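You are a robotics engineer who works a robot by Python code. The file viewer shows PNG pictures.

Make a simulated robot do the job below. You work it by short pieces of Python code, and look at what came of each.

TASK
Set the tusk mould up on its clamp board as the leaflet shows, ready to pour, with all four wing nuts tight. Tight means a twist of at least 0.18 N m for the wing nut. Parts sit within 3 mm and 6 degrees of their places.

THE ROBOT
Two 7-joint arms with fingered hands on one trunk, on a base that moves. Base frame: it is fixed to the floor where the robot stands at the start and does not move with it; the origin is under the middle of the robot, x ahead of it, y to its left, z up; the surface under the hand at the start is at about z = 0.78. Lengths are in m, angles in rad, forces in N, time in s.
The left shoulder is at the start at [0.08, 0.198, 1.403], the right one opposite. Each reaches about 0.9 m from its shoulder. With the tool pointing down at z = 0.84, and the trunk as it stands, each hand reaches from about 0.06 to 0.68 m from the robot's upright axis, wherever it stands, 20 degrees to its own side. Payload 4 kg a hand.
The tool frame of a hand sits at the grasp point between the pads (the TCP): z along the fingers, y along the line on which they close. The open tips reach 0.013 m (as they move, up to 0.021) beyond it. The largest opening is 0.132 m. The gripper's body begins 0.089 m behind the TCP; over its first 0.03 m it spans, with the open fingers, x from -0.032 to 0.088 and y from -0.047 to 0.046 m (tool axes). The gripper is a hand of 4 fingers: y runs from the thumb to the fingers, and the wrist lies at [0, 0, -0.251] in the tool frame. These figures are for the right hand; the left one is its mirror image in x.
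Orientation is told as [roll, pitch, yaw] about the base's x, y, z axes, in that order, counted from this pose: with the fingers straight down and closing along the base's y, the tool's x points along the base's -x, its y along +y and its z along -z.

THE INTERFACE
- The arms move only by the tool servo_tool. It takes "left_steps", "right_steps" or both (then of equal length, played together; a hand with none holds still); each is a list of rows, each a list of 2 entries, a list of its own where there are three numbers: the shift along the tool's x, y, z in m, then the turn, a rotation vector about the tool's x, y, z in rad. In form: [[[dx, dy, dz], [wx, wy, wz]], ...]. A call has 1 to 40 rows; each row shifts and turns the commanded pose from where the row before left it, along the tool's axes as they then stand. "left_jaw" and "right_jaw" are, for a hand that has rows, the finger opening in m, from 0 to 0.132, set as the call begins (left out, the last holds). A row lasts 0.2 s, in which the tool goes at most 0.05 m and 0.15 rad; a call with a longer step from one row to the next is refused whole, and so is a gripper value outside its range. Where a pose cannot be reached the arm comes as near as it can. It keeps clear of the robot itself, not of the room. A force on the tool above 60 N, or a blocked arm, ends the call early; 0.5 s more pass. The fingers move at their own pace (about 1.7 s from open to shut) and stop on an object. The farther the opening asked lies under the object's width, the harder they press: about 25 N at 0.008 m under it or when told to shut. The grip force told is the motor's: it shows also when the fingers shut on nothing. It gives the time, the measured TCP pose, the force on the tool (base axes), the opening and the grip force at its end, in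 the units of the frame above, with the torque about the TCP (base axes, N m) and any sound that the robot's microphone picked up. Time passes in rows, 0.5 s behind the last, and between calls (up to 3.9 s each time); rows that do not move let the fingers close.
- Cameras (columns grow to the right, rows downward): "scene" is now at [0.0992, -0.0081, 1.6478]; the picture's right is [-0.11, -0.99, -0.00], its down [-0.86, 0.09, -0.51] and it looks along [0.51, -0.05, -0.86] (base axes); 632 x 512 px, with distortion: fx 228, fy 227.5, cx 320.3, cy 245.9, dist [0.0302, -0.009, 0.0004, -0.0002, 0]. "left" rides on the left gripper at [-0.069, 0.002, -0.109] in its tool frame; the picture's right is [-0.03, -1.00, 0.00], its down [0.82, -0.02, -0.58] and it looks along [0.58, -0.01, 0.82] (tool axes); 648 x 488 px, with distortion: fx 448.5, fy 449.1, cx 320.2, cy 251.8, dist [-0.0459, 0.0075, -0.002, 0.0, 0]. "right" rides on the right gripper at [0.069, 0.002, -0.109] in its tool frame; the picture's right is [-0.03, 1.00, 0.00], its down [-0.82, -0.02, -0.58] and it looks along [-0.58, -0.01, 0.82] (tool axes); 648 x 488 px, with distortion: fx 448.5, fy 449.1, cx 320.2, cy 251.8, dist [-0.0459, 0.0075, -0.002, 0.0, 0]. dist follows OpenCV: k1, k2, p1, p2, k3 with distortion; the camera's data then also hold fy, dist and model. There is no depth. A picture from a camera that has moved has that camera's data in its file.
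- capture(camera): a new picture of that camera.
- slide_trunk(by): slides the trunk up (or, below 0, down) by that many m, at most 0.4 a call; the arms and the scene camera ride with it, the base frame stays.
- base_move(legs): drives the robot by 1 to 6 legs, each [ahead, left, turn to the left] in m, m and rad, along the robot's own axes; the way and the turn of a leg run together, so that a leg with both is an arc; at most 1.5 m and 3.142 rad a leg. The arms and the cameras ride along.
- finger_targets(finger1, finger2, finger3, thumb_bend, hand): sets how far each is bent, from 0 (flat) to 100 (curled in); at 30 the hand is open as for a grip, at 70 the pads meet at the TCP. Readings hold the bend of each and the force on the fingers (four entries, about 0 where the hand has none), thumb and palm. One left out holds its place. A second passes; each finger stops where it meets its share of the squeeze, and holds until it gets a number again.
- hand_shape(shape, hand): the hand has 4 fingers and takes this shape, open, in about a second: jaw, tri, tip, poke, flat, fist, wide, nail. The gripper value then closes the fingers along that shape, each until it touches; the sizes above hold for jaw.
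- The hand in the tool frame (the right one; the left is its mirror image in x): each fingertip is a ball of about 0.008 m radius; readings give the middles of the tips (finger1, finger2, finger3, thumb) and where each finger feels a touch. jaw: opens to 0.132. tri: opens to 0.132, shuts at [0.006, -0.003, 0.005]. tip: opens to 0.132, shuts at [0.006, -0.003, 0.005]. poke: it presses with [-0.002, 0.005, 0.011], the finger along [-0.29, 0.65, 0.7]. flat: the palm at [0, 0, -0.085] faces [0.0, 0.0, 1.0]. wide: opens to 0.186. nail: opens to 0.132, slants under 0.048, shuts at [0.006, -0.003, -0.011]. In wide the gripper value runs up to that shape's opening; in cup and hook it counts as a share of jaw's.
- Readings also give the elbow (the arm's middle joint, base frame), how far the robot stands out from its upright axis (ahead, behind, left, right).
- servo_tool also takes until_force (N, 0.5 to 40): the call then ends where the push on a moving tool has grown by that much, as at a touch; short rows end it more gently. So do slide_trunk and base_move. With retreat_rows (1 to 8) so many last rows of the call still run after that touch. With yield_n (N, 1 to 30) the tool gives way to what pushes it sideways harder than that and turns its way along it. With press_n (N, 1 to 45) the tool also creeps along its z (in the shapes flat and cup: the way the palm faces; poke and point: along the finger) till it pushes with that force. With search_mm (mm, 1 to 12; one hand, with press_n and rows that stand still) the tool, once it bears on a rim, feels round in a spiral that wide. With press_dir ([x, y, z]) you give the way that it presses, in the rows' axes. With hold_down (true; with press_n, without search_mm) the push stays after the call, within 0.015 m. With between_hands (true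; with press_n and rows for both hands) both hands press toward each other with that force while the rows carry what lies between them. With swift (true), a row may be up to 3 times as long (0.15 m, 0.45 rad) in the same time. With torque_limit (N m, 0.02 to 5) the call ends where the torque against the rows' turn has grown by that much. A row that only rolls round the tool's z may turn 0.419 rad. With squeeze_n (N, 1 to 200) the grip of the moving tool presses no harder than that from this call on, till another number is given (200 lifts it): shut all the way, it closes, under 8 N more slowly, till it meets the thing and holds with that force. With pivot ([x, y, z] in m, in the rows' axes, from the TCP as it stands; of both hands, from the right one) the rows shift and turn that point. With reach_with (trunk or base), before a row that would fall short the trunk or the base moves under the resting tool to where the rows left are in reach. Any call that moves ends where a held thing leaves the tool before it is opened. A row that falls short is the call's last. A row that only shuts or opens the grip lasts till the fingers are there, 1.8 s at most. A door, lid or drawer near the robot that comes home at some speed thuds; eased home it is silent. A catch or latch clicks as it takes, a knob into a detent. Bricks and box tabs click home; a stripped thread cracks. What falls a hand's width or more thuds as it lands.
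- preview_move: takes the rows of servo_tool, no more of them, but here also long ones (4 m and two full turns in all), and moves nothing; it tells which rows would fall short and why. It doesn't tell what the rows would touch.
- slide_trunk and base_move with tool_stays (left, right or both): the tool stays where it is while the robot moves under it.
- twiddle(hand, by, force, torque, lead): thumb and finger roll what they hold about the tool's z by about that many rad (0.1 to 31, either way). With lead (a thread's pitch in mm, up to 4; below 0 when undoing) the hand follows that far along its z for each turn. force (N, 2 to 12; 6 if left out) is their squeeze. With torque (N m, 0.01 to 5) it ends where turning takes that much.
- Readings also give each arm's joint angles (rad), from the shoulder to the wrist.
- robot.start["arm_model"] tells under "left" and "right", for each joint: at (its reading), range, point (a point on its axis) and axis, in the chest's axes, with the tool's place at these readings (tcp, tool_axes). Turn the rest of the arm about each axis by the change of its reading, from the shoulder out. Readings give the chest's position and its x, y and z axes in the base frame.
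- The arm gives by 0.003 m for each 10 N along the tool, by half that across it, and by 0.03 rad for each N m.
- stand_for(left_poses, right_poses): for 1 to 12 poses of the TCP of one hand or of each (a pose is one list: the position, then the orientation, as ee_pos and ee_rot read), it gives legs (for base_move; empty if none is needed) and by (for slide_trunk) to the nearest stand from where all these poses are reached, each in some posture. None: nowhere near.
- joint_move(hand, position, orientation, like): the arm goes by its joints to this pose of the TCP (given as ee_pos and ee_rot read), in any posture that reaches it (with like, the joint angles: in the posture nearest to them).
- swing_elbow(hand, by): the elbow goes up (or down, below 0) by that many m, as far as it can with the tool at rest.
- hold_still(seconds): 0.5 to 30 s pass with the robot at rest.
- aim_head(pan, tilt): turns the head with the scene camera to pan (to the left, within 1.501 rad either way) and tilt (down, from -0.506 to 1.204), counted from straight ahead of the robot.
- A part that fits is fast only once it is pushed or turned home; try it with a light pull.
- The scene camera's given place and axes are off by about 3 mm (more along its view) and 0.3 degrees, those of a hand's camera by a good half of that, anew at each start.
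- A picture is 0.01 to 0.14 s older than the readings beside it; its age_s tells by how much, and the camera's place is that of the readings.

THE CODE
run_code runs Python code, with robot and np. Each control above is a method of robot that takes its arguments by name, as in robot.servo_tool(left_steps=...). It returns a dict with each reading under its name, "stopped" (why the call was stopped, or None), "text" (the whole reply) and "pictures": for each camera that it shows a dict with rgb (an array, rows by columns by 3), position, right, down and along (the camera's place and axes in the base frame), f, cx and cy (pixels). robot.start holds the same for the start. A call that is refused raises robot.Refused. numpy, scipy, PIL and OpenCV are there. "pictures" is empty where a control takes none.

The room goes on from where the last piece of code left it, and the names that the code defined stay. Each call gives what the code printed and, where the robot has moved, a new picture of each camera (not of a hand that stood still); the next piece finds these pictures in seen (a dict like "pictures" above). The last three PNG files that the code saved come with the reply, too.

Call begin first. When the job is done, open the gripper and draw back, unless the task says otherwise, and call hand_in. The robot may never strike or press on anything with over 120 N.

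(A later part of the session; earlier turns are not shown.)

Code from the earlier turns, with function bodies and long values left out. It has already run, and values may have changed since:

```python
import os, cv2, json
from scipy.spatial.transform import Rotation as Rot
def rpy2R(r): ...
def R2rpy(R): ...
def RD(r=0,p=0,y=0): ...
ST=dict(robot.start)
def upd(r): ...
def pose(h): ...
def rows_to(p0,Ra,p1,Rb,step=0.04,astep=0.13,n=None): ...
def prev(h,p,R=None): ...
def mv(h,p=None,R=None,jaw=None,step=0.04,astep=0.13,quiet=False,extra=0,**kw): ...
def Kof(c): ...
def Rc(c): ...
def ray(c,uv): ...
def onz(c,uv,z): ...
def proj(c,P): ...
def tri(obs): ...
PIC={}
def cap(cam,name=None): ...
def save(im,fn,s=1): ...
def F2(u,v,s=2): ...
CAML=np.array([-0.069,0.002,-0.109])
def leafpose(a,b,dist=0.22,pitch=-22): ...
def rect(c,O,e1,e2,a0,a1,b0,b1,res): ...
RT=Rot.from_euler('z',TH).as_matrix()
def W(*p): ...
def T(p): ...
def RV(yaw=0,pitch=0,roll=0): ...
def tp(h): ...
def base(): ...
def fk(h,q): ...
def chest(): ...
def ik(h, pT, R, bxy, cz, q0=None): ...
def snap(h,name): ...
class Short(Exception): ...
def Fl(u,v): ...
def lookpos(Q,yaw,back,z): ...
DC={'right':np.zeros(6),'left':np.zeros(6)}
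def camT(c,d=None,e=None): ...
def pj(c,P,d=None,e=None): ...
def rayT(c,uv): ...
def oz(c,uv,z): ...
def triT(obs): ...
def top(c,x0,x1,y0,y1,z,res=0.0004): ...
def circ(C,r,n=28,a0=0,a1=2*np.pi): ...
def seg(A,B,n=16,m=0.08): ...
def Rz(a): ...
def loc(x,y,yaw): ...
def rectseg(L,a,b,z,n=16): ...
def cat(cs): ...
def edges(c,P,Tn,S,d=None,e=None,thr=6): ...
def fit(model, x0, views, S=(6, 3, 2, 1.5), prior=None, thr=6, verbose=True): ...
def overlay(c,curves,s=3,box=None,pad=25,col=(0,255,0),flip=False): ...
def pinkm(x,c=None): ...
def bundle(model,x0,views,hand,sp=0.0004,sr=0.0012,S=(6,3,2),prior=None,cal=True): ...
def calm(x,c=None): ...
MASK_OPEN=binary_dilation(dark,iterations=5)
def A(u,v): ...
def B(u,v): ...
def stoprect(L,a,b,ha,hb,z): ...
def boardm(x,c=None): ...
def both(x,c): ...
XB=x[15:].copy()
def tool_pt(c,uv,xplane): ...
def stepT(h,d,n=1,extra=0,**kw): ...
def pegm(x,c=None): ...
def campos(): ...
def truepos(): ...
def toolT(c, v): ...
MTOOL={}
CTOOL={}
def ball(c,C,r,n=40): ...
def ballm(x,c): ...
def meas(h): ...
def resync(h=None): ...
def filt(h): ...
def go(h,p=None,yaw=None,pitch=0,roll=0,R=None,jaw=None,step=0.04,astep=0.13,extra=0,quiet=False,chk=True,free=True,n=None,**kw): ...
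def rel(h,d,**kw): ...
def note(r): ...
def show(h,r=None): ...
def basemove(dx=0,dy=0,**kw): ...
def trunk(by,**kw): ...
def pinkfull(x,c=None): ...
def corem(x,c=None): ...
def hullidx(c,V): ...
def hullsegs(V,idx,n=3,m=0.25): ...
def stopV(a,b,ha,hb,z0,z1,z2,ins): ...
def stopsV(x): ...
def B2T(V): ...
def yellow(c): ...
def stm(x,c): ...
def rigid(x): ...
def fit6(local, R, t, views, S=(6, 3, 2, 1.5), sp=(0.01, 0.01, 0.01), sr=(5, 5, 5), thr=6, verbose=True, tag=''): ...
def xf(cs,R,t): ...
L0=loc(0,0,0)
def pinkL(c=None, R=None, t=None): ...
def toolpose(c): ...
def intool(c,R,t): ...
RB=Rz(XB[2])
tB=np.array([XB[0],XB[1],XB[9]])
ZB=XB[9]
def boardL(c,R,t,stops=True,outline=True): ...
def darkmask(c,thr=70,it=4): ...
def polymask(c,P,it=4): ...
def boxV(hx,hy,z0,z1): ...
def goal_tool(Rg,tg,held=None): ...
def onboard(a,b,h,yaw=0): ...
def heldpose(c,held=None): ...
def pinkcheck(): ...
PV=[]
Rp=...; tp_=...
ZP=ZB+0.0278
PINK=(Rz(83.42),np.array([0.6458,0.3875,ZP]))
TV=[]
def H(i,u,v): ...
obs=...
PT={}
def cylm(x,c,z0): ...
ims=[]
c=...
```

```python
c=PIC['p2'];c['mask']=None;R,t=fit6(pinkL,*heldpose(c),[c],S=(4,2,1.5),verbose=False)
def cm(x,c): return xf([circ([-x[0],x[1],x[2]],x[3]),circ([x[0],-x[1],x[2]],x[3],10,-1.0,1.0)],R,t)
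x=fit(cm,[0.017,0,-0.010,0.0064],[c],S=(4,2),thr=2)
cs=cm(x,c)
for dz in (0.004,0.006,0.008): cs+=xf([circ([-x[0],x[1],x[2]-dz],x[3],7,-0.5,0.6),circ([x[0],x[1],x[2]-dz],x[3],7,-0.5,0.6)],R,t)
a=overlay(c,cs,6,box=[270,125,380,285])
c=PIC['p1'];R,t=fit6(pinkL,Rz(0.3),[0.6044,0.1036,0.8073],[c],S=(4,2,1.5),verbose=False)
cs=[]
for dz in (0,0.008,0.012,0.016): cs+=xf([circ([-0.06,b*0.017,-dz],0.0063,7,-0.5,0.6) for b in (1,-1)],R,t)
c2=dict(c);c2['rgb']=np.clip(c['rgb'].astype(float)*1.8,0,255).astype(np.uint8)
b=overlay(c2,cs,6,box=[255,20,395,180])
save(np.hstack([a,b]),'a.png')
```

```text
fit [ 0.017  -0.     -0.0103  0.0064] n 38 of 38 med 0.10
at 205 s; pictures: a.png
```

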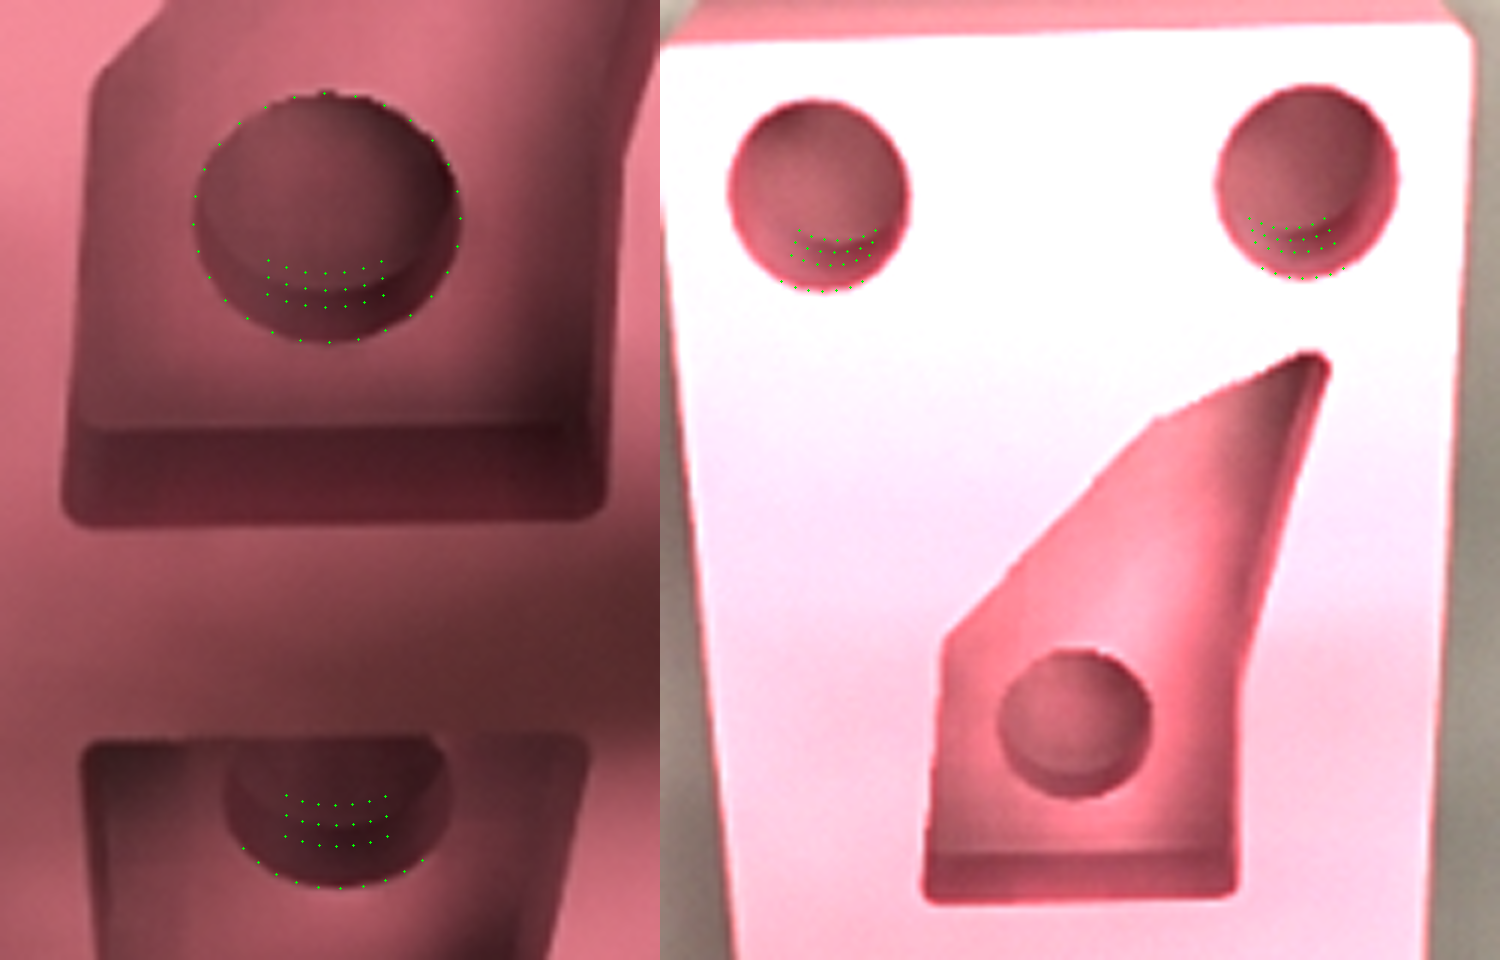

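```python
TIPZ=0.007
def ft(h='right',near=None,far=None,quiet=False):
    kw={}
    if near is not None: kw.update(finger1=near,thumb_bend=near)
    if far is not None: kw.update(finger2=far,finger3=far)
    r=upd(robot.finger_targets(hand=h,**kw))
    if not quiet: print('bend',r[h+'_bend'],'F',r[h+'_finger forces'],'tips y',[t[1] for t in r[h+'_fingertips']],'z',[t[2] for t in r[h+'_fingertips']],r.get(h+'_touch'));note(r)
    return r
PINCH=np.array([0.018,0.0003,TIPZ])
def at(P,yaw,off=None,pitch=0,roll=0):
    R=RD(roll,pitch,yaw);return dict(p=np.array(P)-R@(PINCH if off is None else off),R=R)
go('right',[0.54,-0.047,0.93],0,jaw=0.05,squeeze_n=5,quiet=True)
ft(near=62,far=55)
go('right',**at([0.5213,-0.0473,0.8035+0.02],0),extra=2)
c=snap('right','k1');print(ST['right_bend'])
def cylL(r,h,ch=0.0015,bottom=False):
    # origin: middle of the top face
    def f(c,R,t):
        o=R.T@(camT(c)[0]-t);D=np.hypot(*o[:2]);a=np.arctan2(o[1],o[0]);b=np.arccos(min(r/D,0.99))
        cs=[seg([r*np.cos(a+s*b),r*np.sin(a+s*b),-ch],[r*np.cos(a+s*b),r*np.sin(a+s*b),-h],12,0.04) for s in (1,-1)]
        cs+=[circ([0,0,0],r-ch,14,a+1.2,a+2*np.pi-1.2),circ([0,0,-ch],r,10,a+b,a+b+0.8),circ([0,0,-ch],r,10,a-b-0.8,a-b)]
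        if bottom: cs+=[circ([0,0,-h],r,14,a-b+0.15,a+b-0.05)]
        return cs
    return f
R,t=fit6(cylL(0.006,0.015),np.eye(3),[0.5213,-0.0473,0.8035],[c],S=(8,4,2),sp=(0.003,0.003,0.0005),sr=(0.3,0.3,0.01),thr=3)
print(intool(c,R,t)[1])
save(overlay(c,xf(cylL(0.006,0.015)(c,R,t),R,t),5,pad=70),'a.png')
```

```text
bend [60.0, 55.0, 55.0, 62.0] F [0.1, 0.0, 0.1, 0.0, 0.0, 0.0] tips y [0.0228, 0.0336, -0.0324, -0.0228] z [0.0056, 0.0057, 0.0053, 0.0064] None
r t=210 [ 0.5409 -0.0464  0.8308] [0.1 0.1 0. ] F [-0.   0.5 -0.1] M [-0.    0.01 -0.01] w 0.0276 g 0.0 [0.0, 0.1, 0.0, 0.0] 
[62.0, 55.0, 55.0, 62.0]
 t [ 0.5221 -0.0476  0.8035] rpy [ 0.01 -0.01 -0.  ] n 58 inl 40 med 0.34
[ 0.0198 -0.0003  0.0284]
at 210 s; pictures: scene, right, a.png
```

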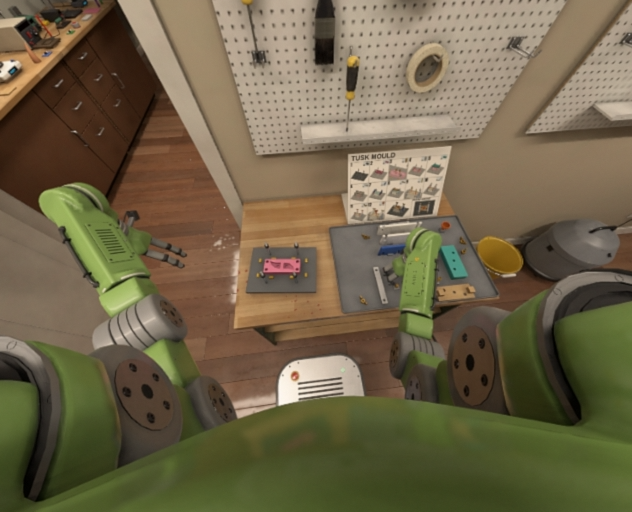

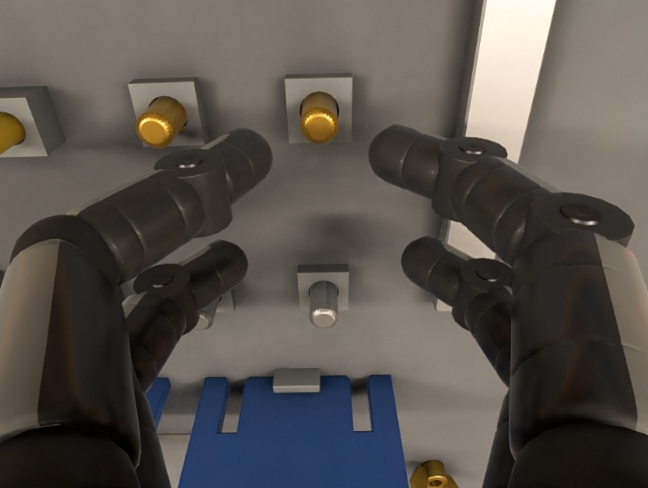

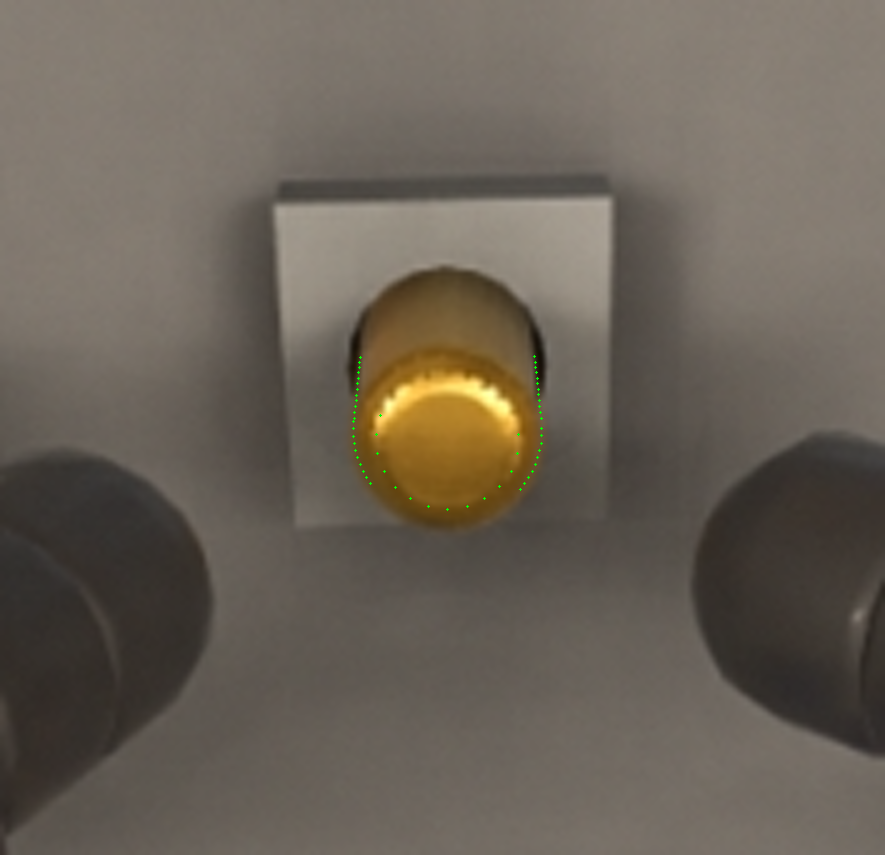

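```python
def cylL(r,h,ch=0.0015,bottom=False,hb=None):
    def f(c,R,t):
        o=R.T@(camT(c)[0]-t);D=np.hypot(*o[:2]);a=np.arctan2(o[1],o[0]);b=np.arccos(min(r/D,0.99))
        cs=[seg([r*np.cos(a+s*b),r*np.sin(a+s*b),-ch],[r*np.cos(a+s*b),r*np.sin(a+s*b),-h],12,0.04) for s in (1,-1)]
        cs+=[circ([0,0,-ch],r,24,a+b,a+2*np.pi-b)]
        if bottom: cs+=[circ([0,0,-h],r,16,a-b+0.15,a+b-0.05)]
        return cs
    return f
def holdm(x,c):
    t=np.array(x[:3]);return xf(cylL(x[3],0.013)(c,np.eye(3),t),np.eye(3),t)+rectseg(loc(x[4],x[5],x[6]),x[7],x[7],x[8],8)
vs=TV+[PIC['k1']]
x,d,e=bundle(holdm,[0.5215,-0.0475,0.8035,0.006,0.5215,-0.0475,0,0.0115,0.787],vs,'right',S=(4,2,1.5),cal=False)
x,d,e=bundle(holdm,[0.6013,-0.0479,0.8055,0.006,0.6013,-0.0479,0,0.0115,0.787],vs,'right',S=(4,2,1.5),cal=False)
```

```text
med 0.187 x [ 0.5212 -0.0473  0.8037  0.006   0.5211 -0.0476 -0.1347  0.011   0.7894] 
sd [0.0003 0.0003 0.0006 0.     0.0003 0.0003 0.1757 0.     0.0006] 
d [-0.7934  0.3626 -0.6506  1.4103 -0.0481 -0.4752] sd [0.001 0.001 0.001 0.001 0.001 0.001]
med 0.131 x [ 0.6013 -0.0479  0.8056  0.006   0.6014 -0.0479 -0.1839  0.011   0.7892] 
sd [0.0004 0.0003 0.0005 0.     0.0004 0.0003 0.2246 0.     0.0006] 
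d [-0.7934  0.3626 -0.6506  1.4103 -0.0481 -0.4752] sd [0.001 0.001 0.001 0.001 0.001 0.001]
at 210 s; pictures: none, as the robot has not moved
```

```python
def findcyl(c,t0,r,hh,S=(8,4,2,1.5),hs=0.011):
    # holder gives the height, the cylinder's outline its place
    c['mask']=darkmask(c)|polymask(c,np.vstack([circ(np.array(t0)-[0,0,k],r+0.001)[0] for k in (0,hh)]),2)
    R,t=fit6(lambda c,R,t:rectseg(L0,hs,hs,-hh,16),np.eye(3),t0,[c],S=S,sp=(0.003,0.003,0.001),sr=(0.05,0.05,0.3),thr=2.5,verbose=False)
    c['mask']=darkmask(c)
    R,t=fit6(cylL(r,hh-0.001),np.eye(3),t,[c],S=(4,2,1.5),sp=(0.002,0.002,0.00002),sr=(0.01,0.01,0.01),thr=3,verbose=False)
    return t
def pinch_err(c,t,dz,off=None):
    # bench-frame shift that brings the pinch point to dz under t
    return (t-[0,0,dz])-toolT(c,PINCH if off is None else off)
def approach_cyl(t0,r,hh,dz,yaw,hs=0.011):
    go('right',**at(np.array(t0)+[0,0,0.008],yaw),extra=2,quiet=True,step=0.015)
    c=snap('right','k');t=findcyl(c,t0,r,hh,hs=hs);e=pinch_err(c,t,dz);print('top',t,'err',e*1000)
    rel('right',e,extra=2,quiet=True,step=0.004)
    for i in range(3):
        c=snap('right','k');t=findcyl(c,t0,r,hh,hs=hs);e=pinch_err(c,t,dz);print('top',t,'err',e*1000)
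        if abs(e).max()<0.0007 or i==2: break
        rel('right',e*0.8,extra=2,quiet=True)
    return c,t
ft(near=64,quiet=True)
c,t=approach_cyl([0.5212,-0.0473,0.8037],0.006,0.0143,0.0025,0)
a=overlay(c,xf(cylL(0.006,0.013)(c,np.eye(3),t)+rectseg(L0,0.011,0.011,-0.0143),np.eye(3),t),4,box=[240,70,400,220])
r=ft(near=72);r=upd(robot.hold_still(seconds=1));show('right');print(r.get('right_touch'),r['right_fingertips'])
c=snap('right','k2');save(np.hstack([a,overlay(c,[circ(t,0.0045)],4,box=[240,70,400,220])]),'a.png')
```

```text
top [ 0.5207 -0.0465  0.803 ] err [-0.4946  0.0087 -9.7146]
top [ 0.5214 -0.0465  0.8031] err [ 1.341   0.5139 -2.1825]
top [ 0.5188 -0.0496  0.8031] err [-2.5606 -1.8118 -0.1259]
top [ 0.5215 -0.0476  0.8025] err [1.7958 1.0036 0.2987]
bend [66.0, 55.0, 55.0, 70.0] F [2.5, 0.0, 0.0, 0.1, 3.6, 0.1] tips y [0.0145, 0.0336, -0.0324, -0.0093] z [0.0062, 0.0057, 0.0053, 0.0054] [[0.017, 0.0091, 0.0047], None, None, [0.0165, -0.0028, 0.0054]]
r t=216 [ 0.5385 -0.0482  0.8087] [ 0.1 -0.   0.1] F [ 0.1 -1.3  0.9] M [-0.01  0.05  0.  ] w 0.008 g 3.8 [3.0, 0.0, 0.0, 4.7] 
[[0.0157, 0.01, 0.0053], None, None, [0.0166, -0.0028, 0.0059]] [[0.0174, 0.0163, 0.0058], [-0.0187, 0.0336, 0.0057], [-0.018, -0.0324, 0.0053], [0.0177, -0.006, 0.0054]]
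at 216 s; pictures: scene, right, a.png
```

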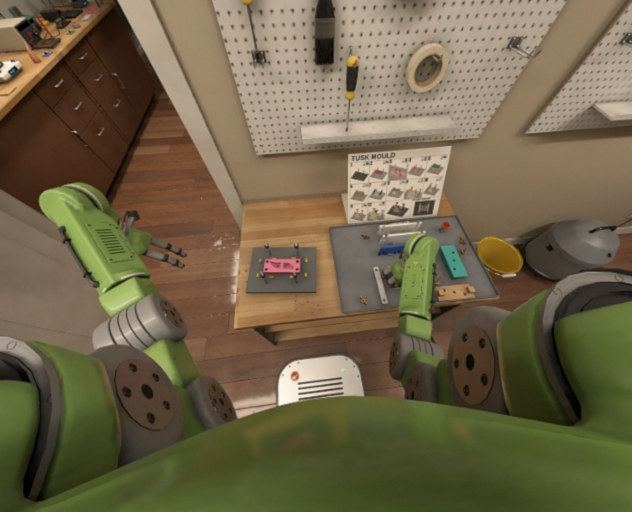

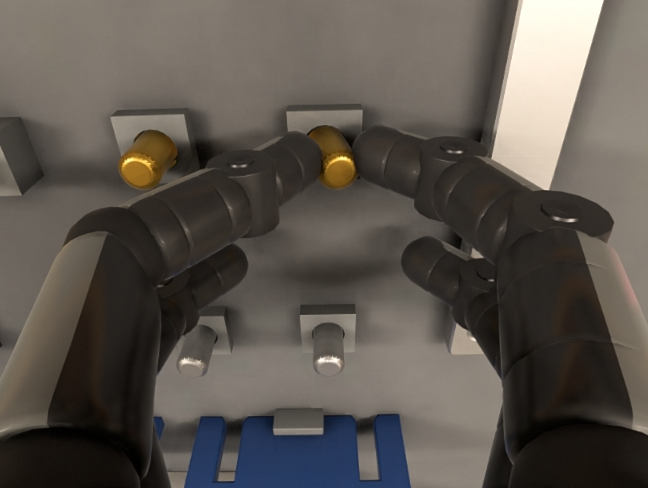

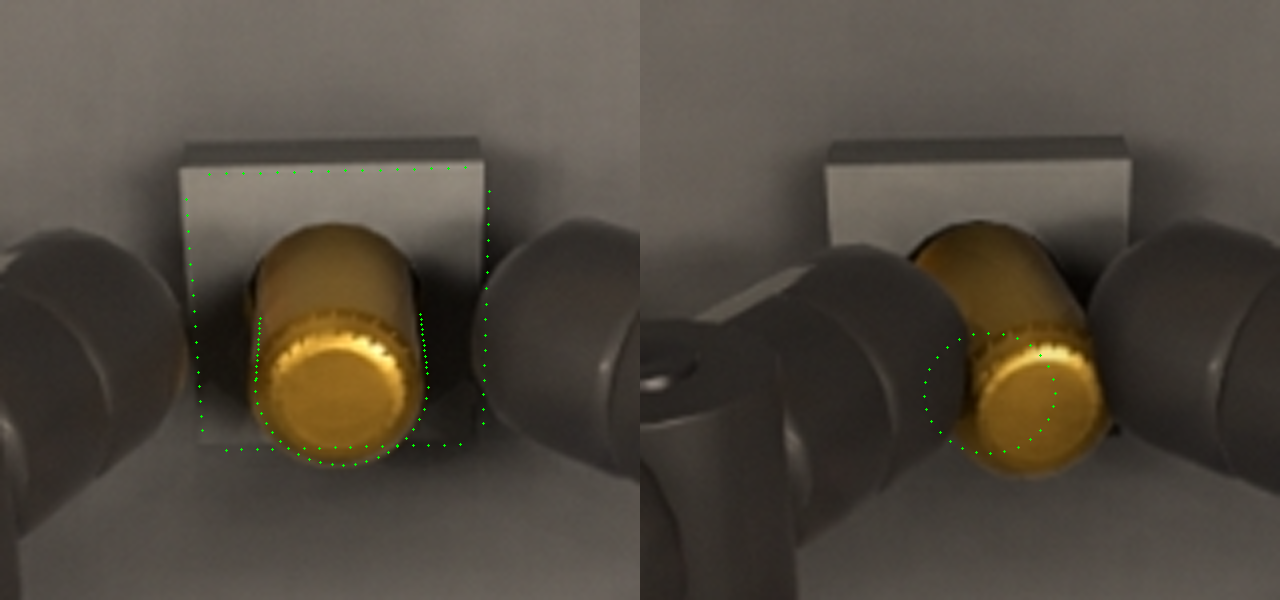

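```python
ft(near=64);upd(robot.hold_still(seconds=1))
def fingermask(c,h='right',rad=0.0095):
    m=np.zeros((488,648),np.uint8)
    for t in ST[h+'_fingertips']:
        s=np.sign(t[1]) if abs(t[1])>0.003 else 1;x=np.sign(t[0])*0.018;y=abs(t[1])
        k=np.clip((y-0.013)/0.06,0,1)
        ch=np.array([[x,s*y,TIPZ],[x,s*(y+0.016-0.012*k),TIPZ-0.012-0.007*k],[x,s*(y+0.031-0.035*k),TIPZ-0.043-0.008*k],[x,s*(y+0.022-0.05*k),-0.08]])
        for i in range(3):
            for u in np.linspace(0,1,8):
                P=ball(c,toolT(c,ch[i]+u*(ch[i+1]-ch[i])),rad+0.002*min(i+u,2),16)[0]
                if (((P-camT(c)[0])@camT(c)[1][2])>0.015).all(): cv2.fillConvexPoly(m,np.clip(pj(c,P),-3000,3000).round().astype(np.int32),1)
    return m>0
def findcyl(c,t0,r,hh,S=(8,4,2,1.5),hs=0.011):
    fm=fingermask(c);c['mask']=fm
    R,t=fit6(cylL(r,hh-0.001),np.eye(3),t0,[c],S=(12,6,3),sp=(0.002,0.002,0.00002),sr=(0.01,0.01,0.01),thr=3,verbose=False)
    c['mask']=fm|polymask(c,np.vstack([circ(t-[0,0,k],r+0.0005)[0] for k in (0,hh)]),2)
    R,t=fit6(lambda c,R,t:rectseg(L0,hs,hs,-hh,16),np.eye(3),t,[c],S=(5,3,2,1.5),sp=(0.002,0.002,0.001),sr=(0.05,0.05,0.3),thr=2.5,verbose=False)
    c['mask']=fm
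    R,t=fit6(cylL(r,hh-0.001),np.eye(3),t,[c],S=(4,2,1.5),sp=(0.002,0.002,0.00002),sr=(0.01,0.01,0.01),thr=3,verbose=False)
    return t
c=snap('right','k');t=findcyl(c,[0.5212,-0.0473,0.8037],0.006,0.0143);print(t,pinch_err(c,t,0.0025)*1000)
a=overlay(c,xf(cylL(0.006,0.013)(c,np.eye(3),t)+rectseg(L0,0.011,0.011,-0.0143),np.eye(3),t),4,box=[240,70,400,220])
im=c['rgb'].copy();im[c['mask'],2]=160
save(np.hstack([a,cv2.resize(im,(797,600))]),'a.png')
```

```text
bend [64.0, 55.0, 55.0, 65.0] F [0.1, 0.0, 0.1, 0.1, 0.0, 0.1] tips y [0.0167, 0.0336, -0.0324, -0.0168] z [0.0057, 0.0057, 0.0053, 0.0055] None
[ 0.522  -0.0484  0.8022] [ 2.5466  0.6826 -0.4461]
at 218 s; pictures: scene, right, a.png
```

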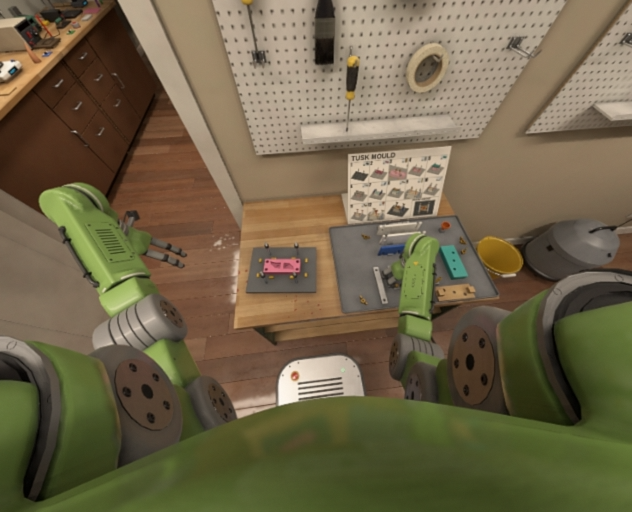

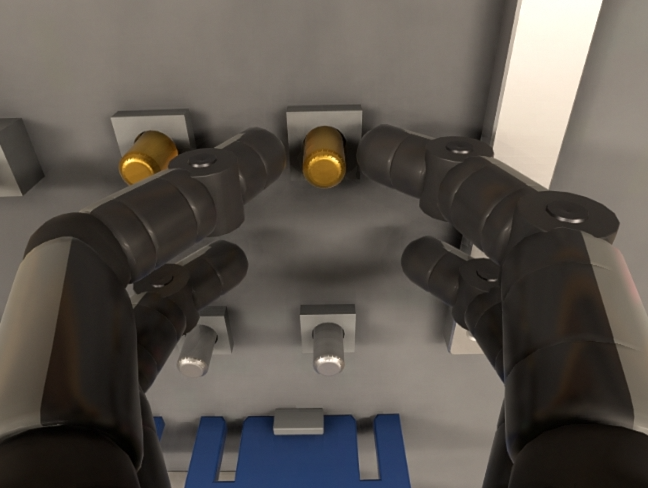

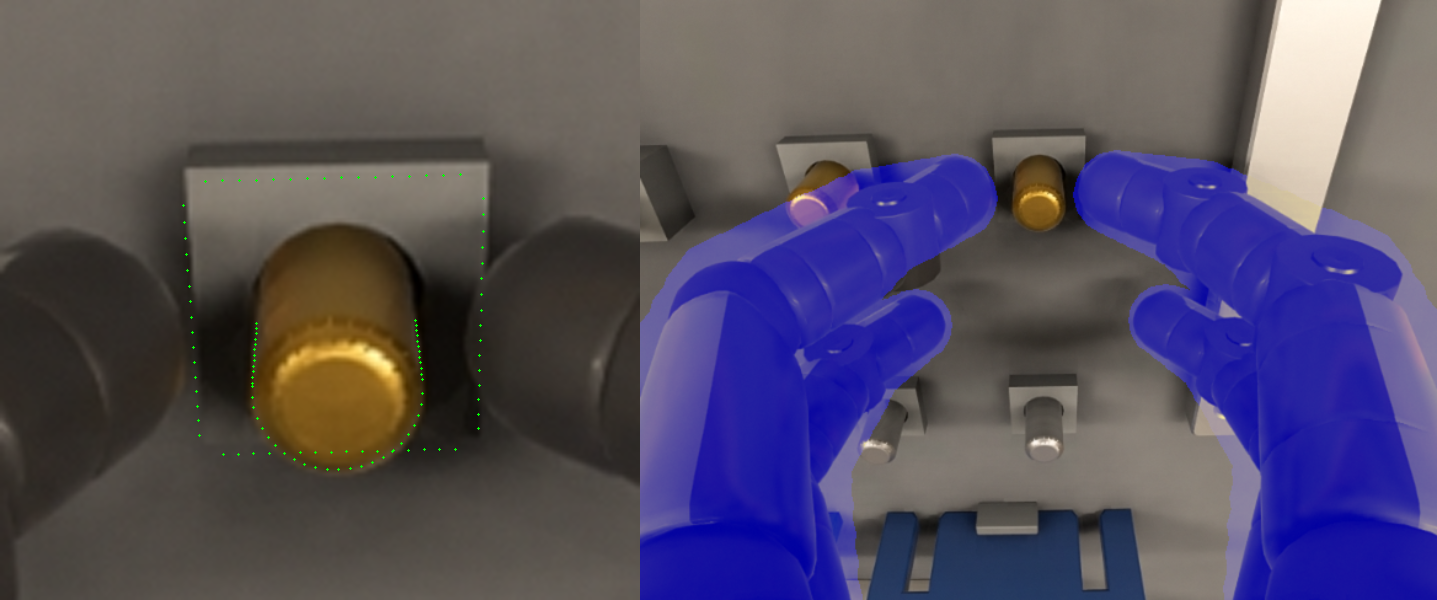

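```python
def findcyl(c,t0,r,hh,**k):
    c['mask']=fingermask(c)
    R,t=fit6(cylL(r,hh-0.001),np.eye(3),t0,[c],S=(12,6,3,2),sp=(0.002,0.002,0.00002),sr=(0.01,0.01,0.01),thr=3,verbose=False)
    return t
rel('right',[0.002,0.0005,0.0007],extra=2)
c=snap('right','k');t=findcyl(c,[0.5212,-0.0473,0.8037],0.006,0.0143);print(t,pinch_err(c,t,0.0025)*1000)
ft(near=66);ft(near=67.5);r=upd(robot.hold_still(seconds=1));show('right');print(r.get('right_touch'),r['right_fingertips'])
c=snap('right','k2');save(overlay(c,xf(cylL(0.006,0.013)(c,np.eye(3),t),np.eye(3),t),4,box=[240,70,400,220]),'a.png')
```

```text
r t=219 [ 0.5406 -0.0477  0.8087] [0.1 0.  0. ] F [-0.2 -0.5 -0.3] M [ 0.01  0.02 -0.04] w 0.0203 g 0.1 [0.0, 0.1, 0.0, 0.0] 
[ 0.5205 -0.0483  0.8037] [-1.1825  0.2816 -1.046 ]
bend [66.0, 55.0, 55.0, 66.0] F [0.1, 0.0, 0.0, 0.0, 0.0, 0.0] tips y [0.0152, 0.0336, -0.0324, -0.0155] z [0.0048, 0.0057, 0.0053, 0.0051] None
bend [67.0, 55.0, 55.0, 67.0] F [0.5, 0.1, 0.0, 0.0, 0.4, 0.0] tips y [0.0132, 0.0336, -0.0324, -0.0123] z [0.005, 0.0057, 0.0053, 0.0064] [[0.0176, 0.0068, 0.0051], None, None, [0.0172, -0.0066, 0.0047]]
r t=222 [ 0.5404 -0.0478  0.8086] [0.1 0.  0. ] F [-0.8 -1.1  0. ] M [-0.03  0.02 -0.04] w 0.0112 g 0.4 [0.6, 0.1, 0.0, 0.5] 
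[[0.0178, 0.0062, 0.0046], None, None, [0.0172, -0.0054, 0.0049]] [[0.0179, 0.0132, 0.005], [-0.0187, 0.0336, 0.0057], [-0.018, -0.0324, 0.0053], [0.0191, -0.0123, 0.0064]]
at 222 s; pictures: scene, right, a.png
```

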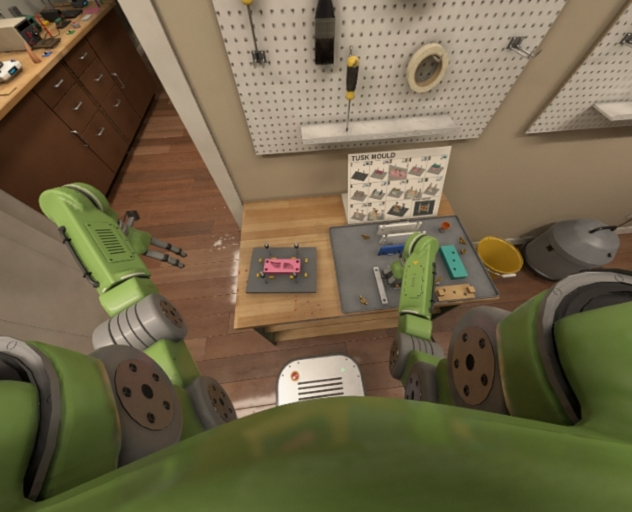

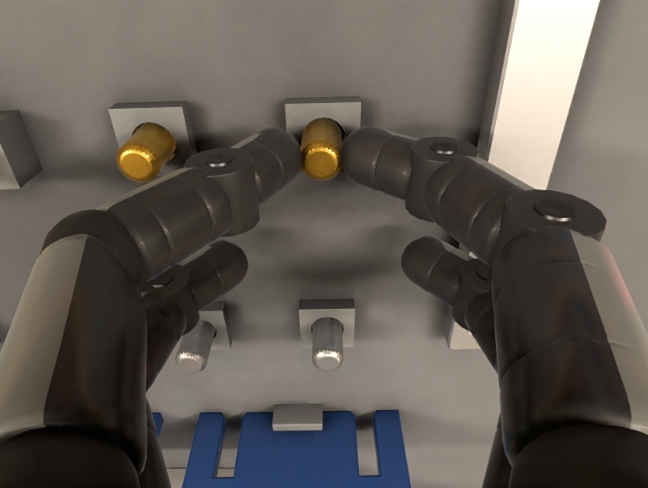

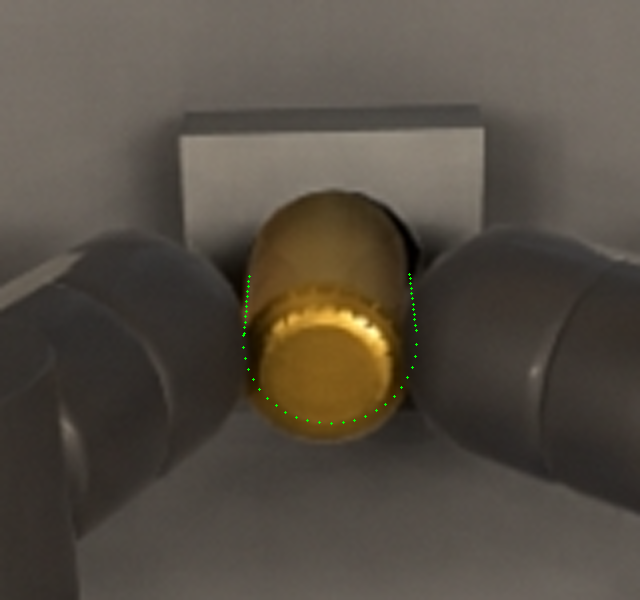

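```python
ft(near=68.3);ft(near=69)
rel('right',[0,0,0.015],step=0.003,quiet=True);rel('right',[0,0,0.04],step=0.012,extra=2)
c=snap('right','k3');c['mask']=fingermask(c,rad=0.0083)
def chroma(c):
    im=c['rgb'].astype(np.float32);y=np.clip(((im[...,0]*0.6+im[...,1]*0.4)-im[...,2])/(im.sum(2)/3+15)*250,0,130)
    d=dict(c);d['rgb']=np.repeat(y[...,None],3,2);return d
CORE=cylL(0.006,0.0205,bottom=True)
R,t=fit6(CORE,np.eye(3),toolT(c,PINCH)+[0,0,0.003],[chroma(c)],S=(8,4,2),sp=(0.002,0.002,0.0007),sr=(3,3,0.01),thr=3);print(intool(c,R,t)[1])
save(np.hstack([overlay(c,xf(CORE(c,R,t),R,t),6,box=[270,85,375,205]),overlay(chroma(c),xf(CORE(c,R,t),R,t),6,box=[270,85,375,205]).clip(0,255).astype(np.uint8)]),'a.png')
```

```text
bend [66.0, 55.0, 55.0, 69.0] F [1.7, 0.0, 0.1, 0.0, 2.0, 0.1] tips y [0.014, 0.0336, -0.0324, -0.0111] z [0.0059, 0.0057, 0.0053, 0.0056] [[0.018, 0.0087, 0.0054], None, None, [0.017, -0.0038, 0.0055]]
bend [66.0, 55.0, 55.0, 70.0] F [2.1, 0.0, 0.1, 0.0, 3.0, 0.0] tips y [0.014, 0.0336, -0.0324, -0.0095] z [0.0059, 0.0057, 0.0053, 0.0063] [[0.0172, 0.0081, 0.0063], None, None, [0.0166, -0.0046, 0.0071]]
r t=226 [ 0.5393 -0.048   0.8631] [ 0.1 -0.   0.1] F [-0.1 -0.2 -0.2] M [ 0.01 -0.01 -0.03] w 0.0096 g 2.3 [2.2, 0.0, 0.1, 2.2] 
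 t [ 0.5215 -0.0454  0.8595] rpy [-1.59 -3.1   0.04] n 33 inl 28 med 0.08
[0.0181 0.0027 0.0041]
at 226 s; pictures: scene, right, a.png
```

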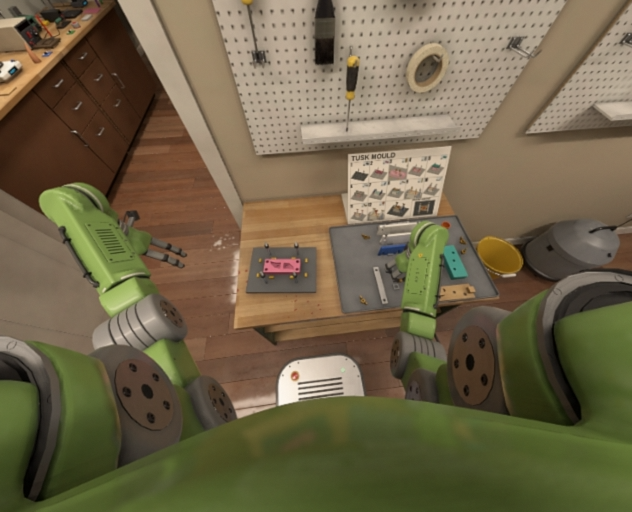

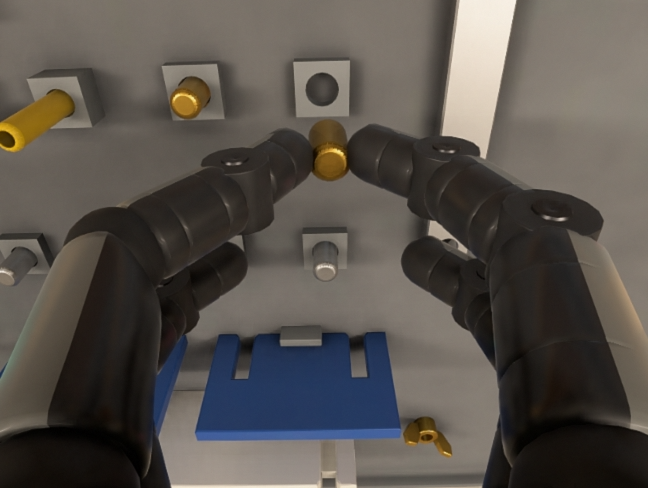

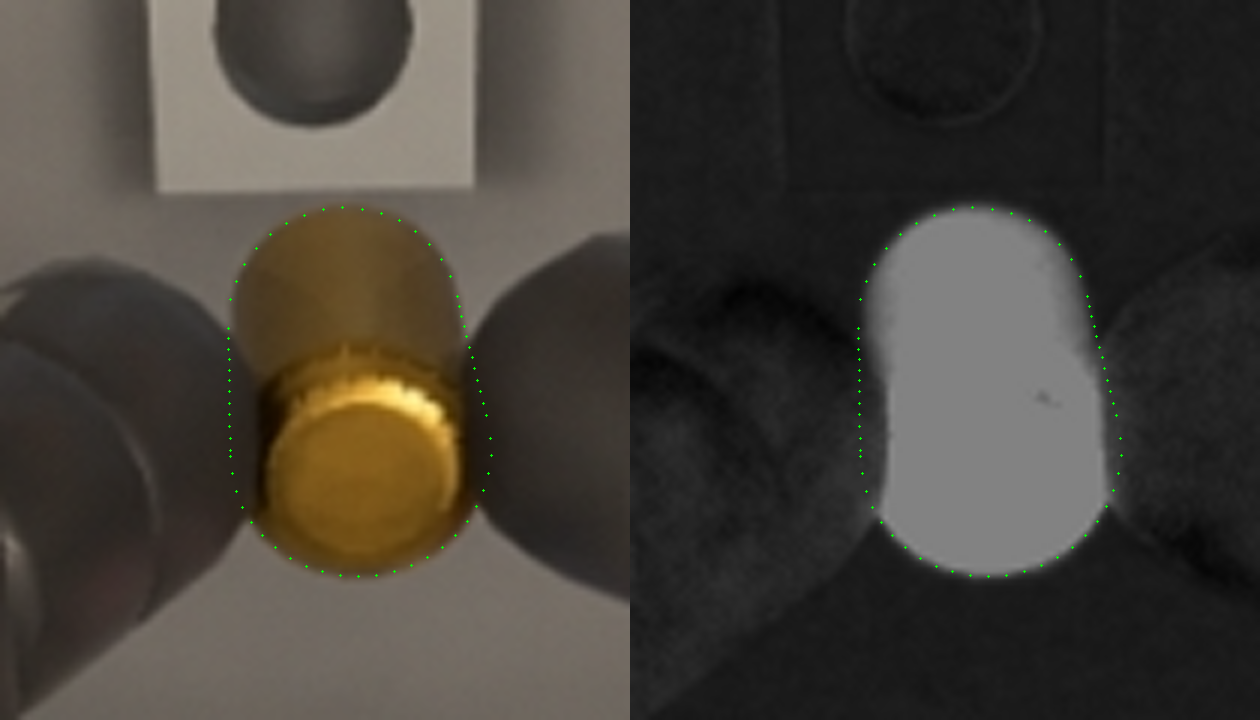

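```python
HELD=intool(c,R,t)
resync('left');print(tp('left'))
def lookL(Q,dist,yaw,pitch):
    R=RD(0,pitch,yaw);al=R@np.array([0.58,-0.01,0.82]);al/=np.linalg.norm(al);return np.array(Q)-al*dist-R@CAML,R
pL,RL=lookL([0.646,0.388,0.84],0.32,84,28);print(pL)
prev('left',W(pL+[0,0.08,0.08]),RT@RL)
go('left',pL+[0,0.08,0.08],R=RL,quiet=True);go('left',pL,R=RL);print(ST['left_joint angles'])
rel('right',[0,0,0.07],quiet=True)
def onpink(l,w,h): return PINK[1]+PINK[0]@[l,w,h]   # l along the long axis (to the left), w across (toward the robot)
H1=onpink(0.017,0,-0.0103);PY=-6.58
go('right',**at(H1+[0,0,0.12],PY,off=HELD[1]),quiet=True)
go('right',**at(H1+[0,0,0.05],PY,off=HELD[1]),extra=2,step=0.02)
cl=snap('left','L1');c=snap('right','k4')
save(cl['rgb'][::-1,::-1][100:400,150:500],'a.png',3)
```

```text
(array([0.5998, 0.7335, 1.0251]), array([ 0.0573, -0.1146, -0.2656]))
[0.663  0.5609 0.9201]
every row is in reach
left fingertips at the last pose, as now bent (base frame): [[0.729, 0.505, 0.987], [0.719, 0.475, 1.004], [0.858, 0.425, 1.004], [0.869, 0.455, 0.987]]
l t=231 [0.6645 0.5631 0.919 ] [ 0.3 28.1 84.2] F [-0.5  0.3  0.6] M [0.05 0.   0.04] w 0.132 g 0.2 [0.1, 0.0, 0.0, 0.1] 
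[0.414, 0.255, 0.593, 0.848, 2.62, 2.482, -1.377]
r t=237 [0.6642 0.3996 0.865 ] [-0.3 -0.2 -6.3] F [ 0.1 -1.1  0. ] M [-0.03  0.   -0.03] w 0.0094 g 2.4 [2.1, 0.0, 0.0, 2.1]
at 237 s; pictures: scene, right, left, a.png
```

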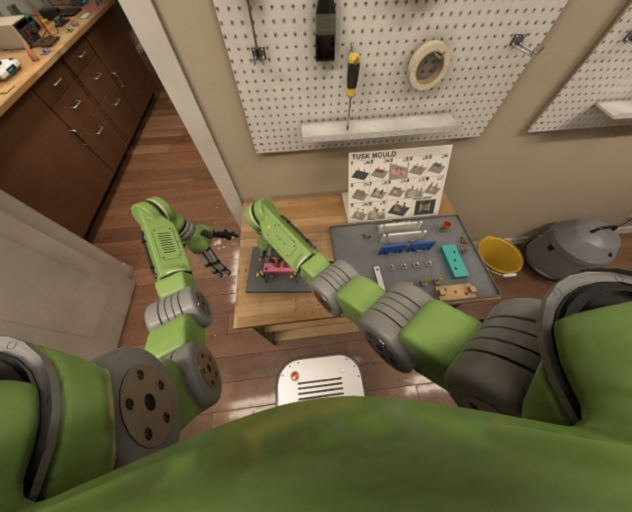

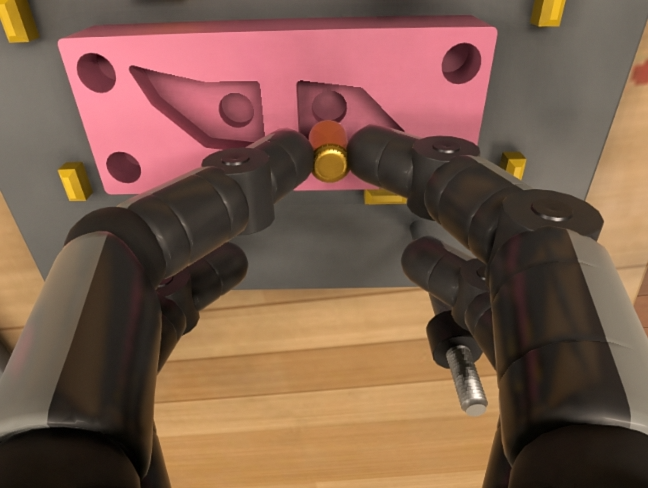

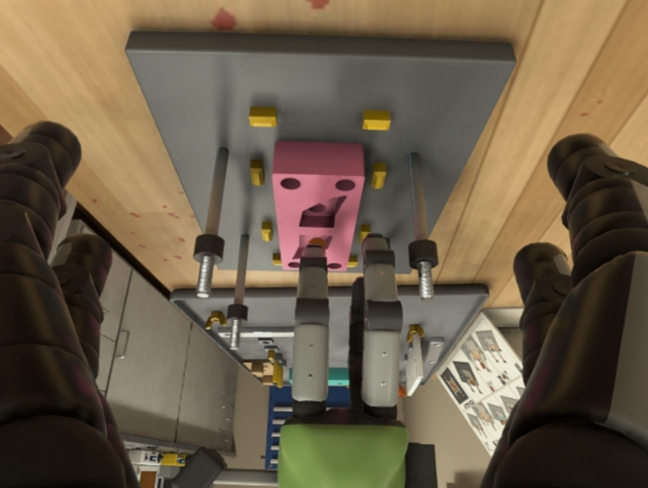

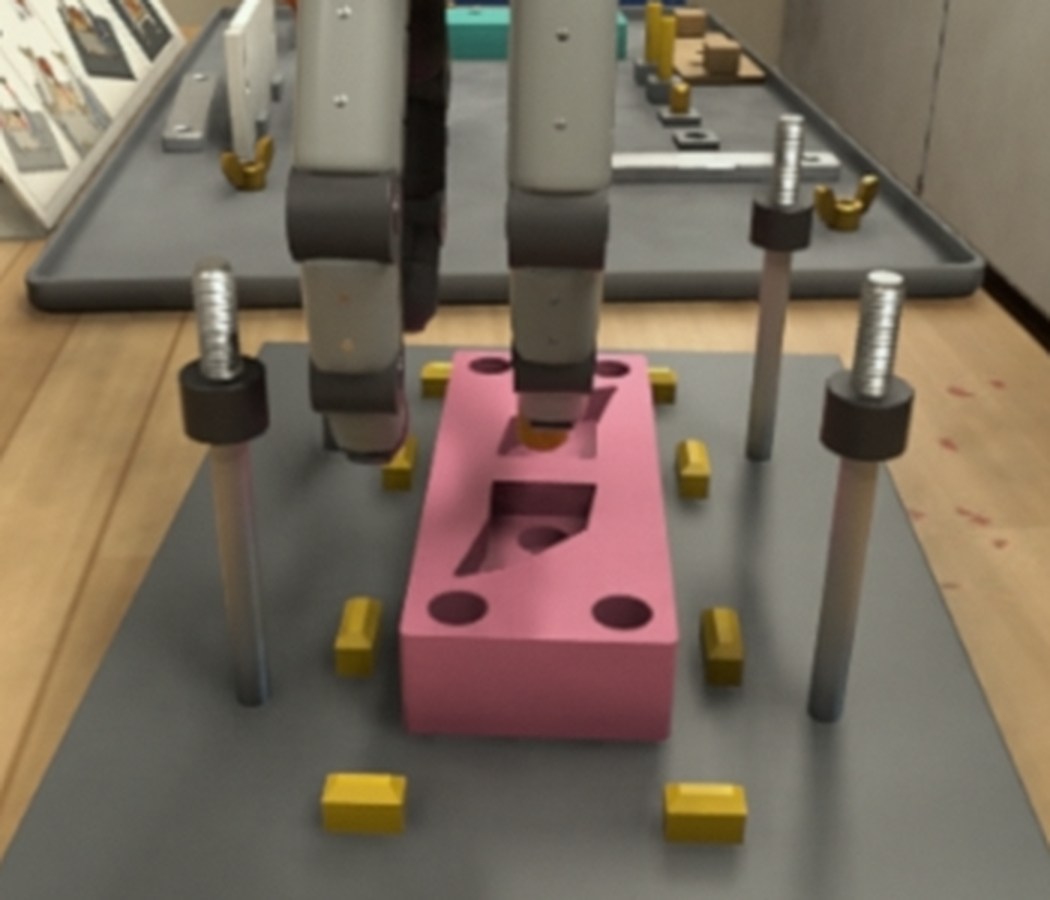

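```python
def camT(c,d=None,e=None):
    d=DC.get(c.get('hand','right'),np.zeros(6)) if d is None else d
    if '_M' not in c: c['_M']=Rc(c)@RT
    M=c['_M'];o=T(c['position'])+d[:3]@M
    k=tuple(d[3:6])
    if c.get('_k')!=k: c['_k']=k;c['_Md']=Rot.from_rotvec(d[3:6]).as_matrix()@M
    M=c['_Md']
    if e is not None: o=o+e[:3];M=M@Rot.from_rotvec(e[3:6]).as_matrix()
    if '_fix' in c: Rf,tf=c['_fix'];o=Rf@o+tf;M=M@Rf.T
    return o,M
def toolT(c,v):
    M=Rc(c)@RT;Rt=M.T@MTOOL[c['hand']];p=T(c['position'])+(np.array(v)-CTOOL[c['hand']])@Rt.T
    if '_fix' in c: p=p@c['_fix'][0].T+c['_fix'][1]
    return p
def toolpose(c):
    M=Rc(c)@RT;Rt=M.T@MTOOL[c['hand']]
    if '_fix' in c: Rt=c['_fix'][0]@Rt
    return Rt,toolT(c,[0,0,0])
MTOOL['left']=Rc(cl)@cl['tcp'][1];CTOOL['left']=CAML
def reg(c,local,R,t,S=(6,3,2,1.5),sp=0.002,sr=0.3,tag='reg',verbose=True):
    c.pop('_fix',None)
    R1,t1=fit6(local,R,t,[c],S=S,sp=(sp,)*3,sr=(sr,)*3,tag=tag,verbose=verbose)
    Rf=R@R1.T;c['_fix']=(Rf,t-Rf@t1);return c
def pinkL2(c=None,R=None,t=None): return pinkL()+[circ([s*0.017,0,-0.0103],0.0064,14) for s in (1,-1)][:0]
def inv(R,t): return R.T,-R.T@t
def comp(A,B): return A[0]@B[0],A[0]@B[1]+A[1]
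def studsL(): return [circ([a*0.062,b*0.058,XB[5]-ZB],0.003,12) for a in (1,-1) for b in (1,-1)]
def postsL(c,R,t,z0=0.01,z1=0.06):
    cs=[]
    for a in (1,-1):
        for b in (1,-1):
            p=np.array([a*0.062,b*0.058,0]);o=R.T@(camT(c)[0]-t)-p;n=np.array([-o[1],o[0],0])/np.hypot(*o[:2])
            cs+=[seg(p+s*n*0.004+[0,0,z0],p+s*n*0.004+[0,0,z1],6) for s in (1,-1)]
    return cs
PinB=comp(inv(RB,tB),PINK)
def sceneP(c,R,t): return xf(pinkL(),*PinB)+(rectseg(L0,0.1,0.135,0,16)+studsL() if c['hand']=='left' else [])
def regR(c,model,extra=None,verbose=False):
    c.pop('_fix',None);c['mask']=fingermask(c)
    if extra is not None: c['mask']=c['mask']|extra
    return reg(c,model,RB,tB,sp=0.001,sr=0.08,verbose=verbose)
def regL(c,model,verbose=False):
    c['mask']=MASK_L;reg(c,model,RB,tB,S=(8,4,2,1.5),sp=0.003,sr=0.4,verbose=verbose);c['mask']=None;return c
MASK_L=MASK_OPEN[:,::-1]|MASK_OPEN
rel('right',[0,0,-0.015],step=0.005,extra=2)
cl=regL(snap('left','L1'),sceneP,True);c=regR(snap('right','k4'),sceneP,verbose=True)
R,t=heldpose(c);print('by right hand only: top',PINK[0].T@(t-PINK[1])*1000,'bottom',PINK[0].T@(t+R@[0,0,-0.0205]-PINK[1])*1000)
u,v=pj(cl,t)[0].astype(int)
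save(np.hstack([overlay(c,xf(CORE(c,R,t),R,t)+[circ(H1,0.0064)],6,box=[270,85,385,205]),overlay(cl,xf(CORE(cl,R,t),R,t)+[circ(H1,0.0064)]+xf(pinkL(),*PINK),8,box=[u-45,v-70,u+45,v+20],flip=True)]),'a.png')
```

```text
r t=238 [0.6647 0.4001 0.85  ] [-0.2 -0.2 -6.4] F [ 0.   0.3 -0.2] M [ 0.06  0.01 -0.04] w 0.0094 g 2.7 [2.1, 0.0, 0.1, 2.2] 
reg t [0.645  0.3881 0.7948] rpy [ 0.08  0.32 -6.19] n 270 inl 228 med 0.17
reg t [0.6459 0.3869 0.7945] rpy [ 0.   -0.01 -6.3 ] n 138 inl 138 med 0.12
by right hand only: top [16.4387  0.2735 23.6915] bottom [15.7458 -0.9133  3.2377]
at 238 s; pictures: scene, right, a.png
```

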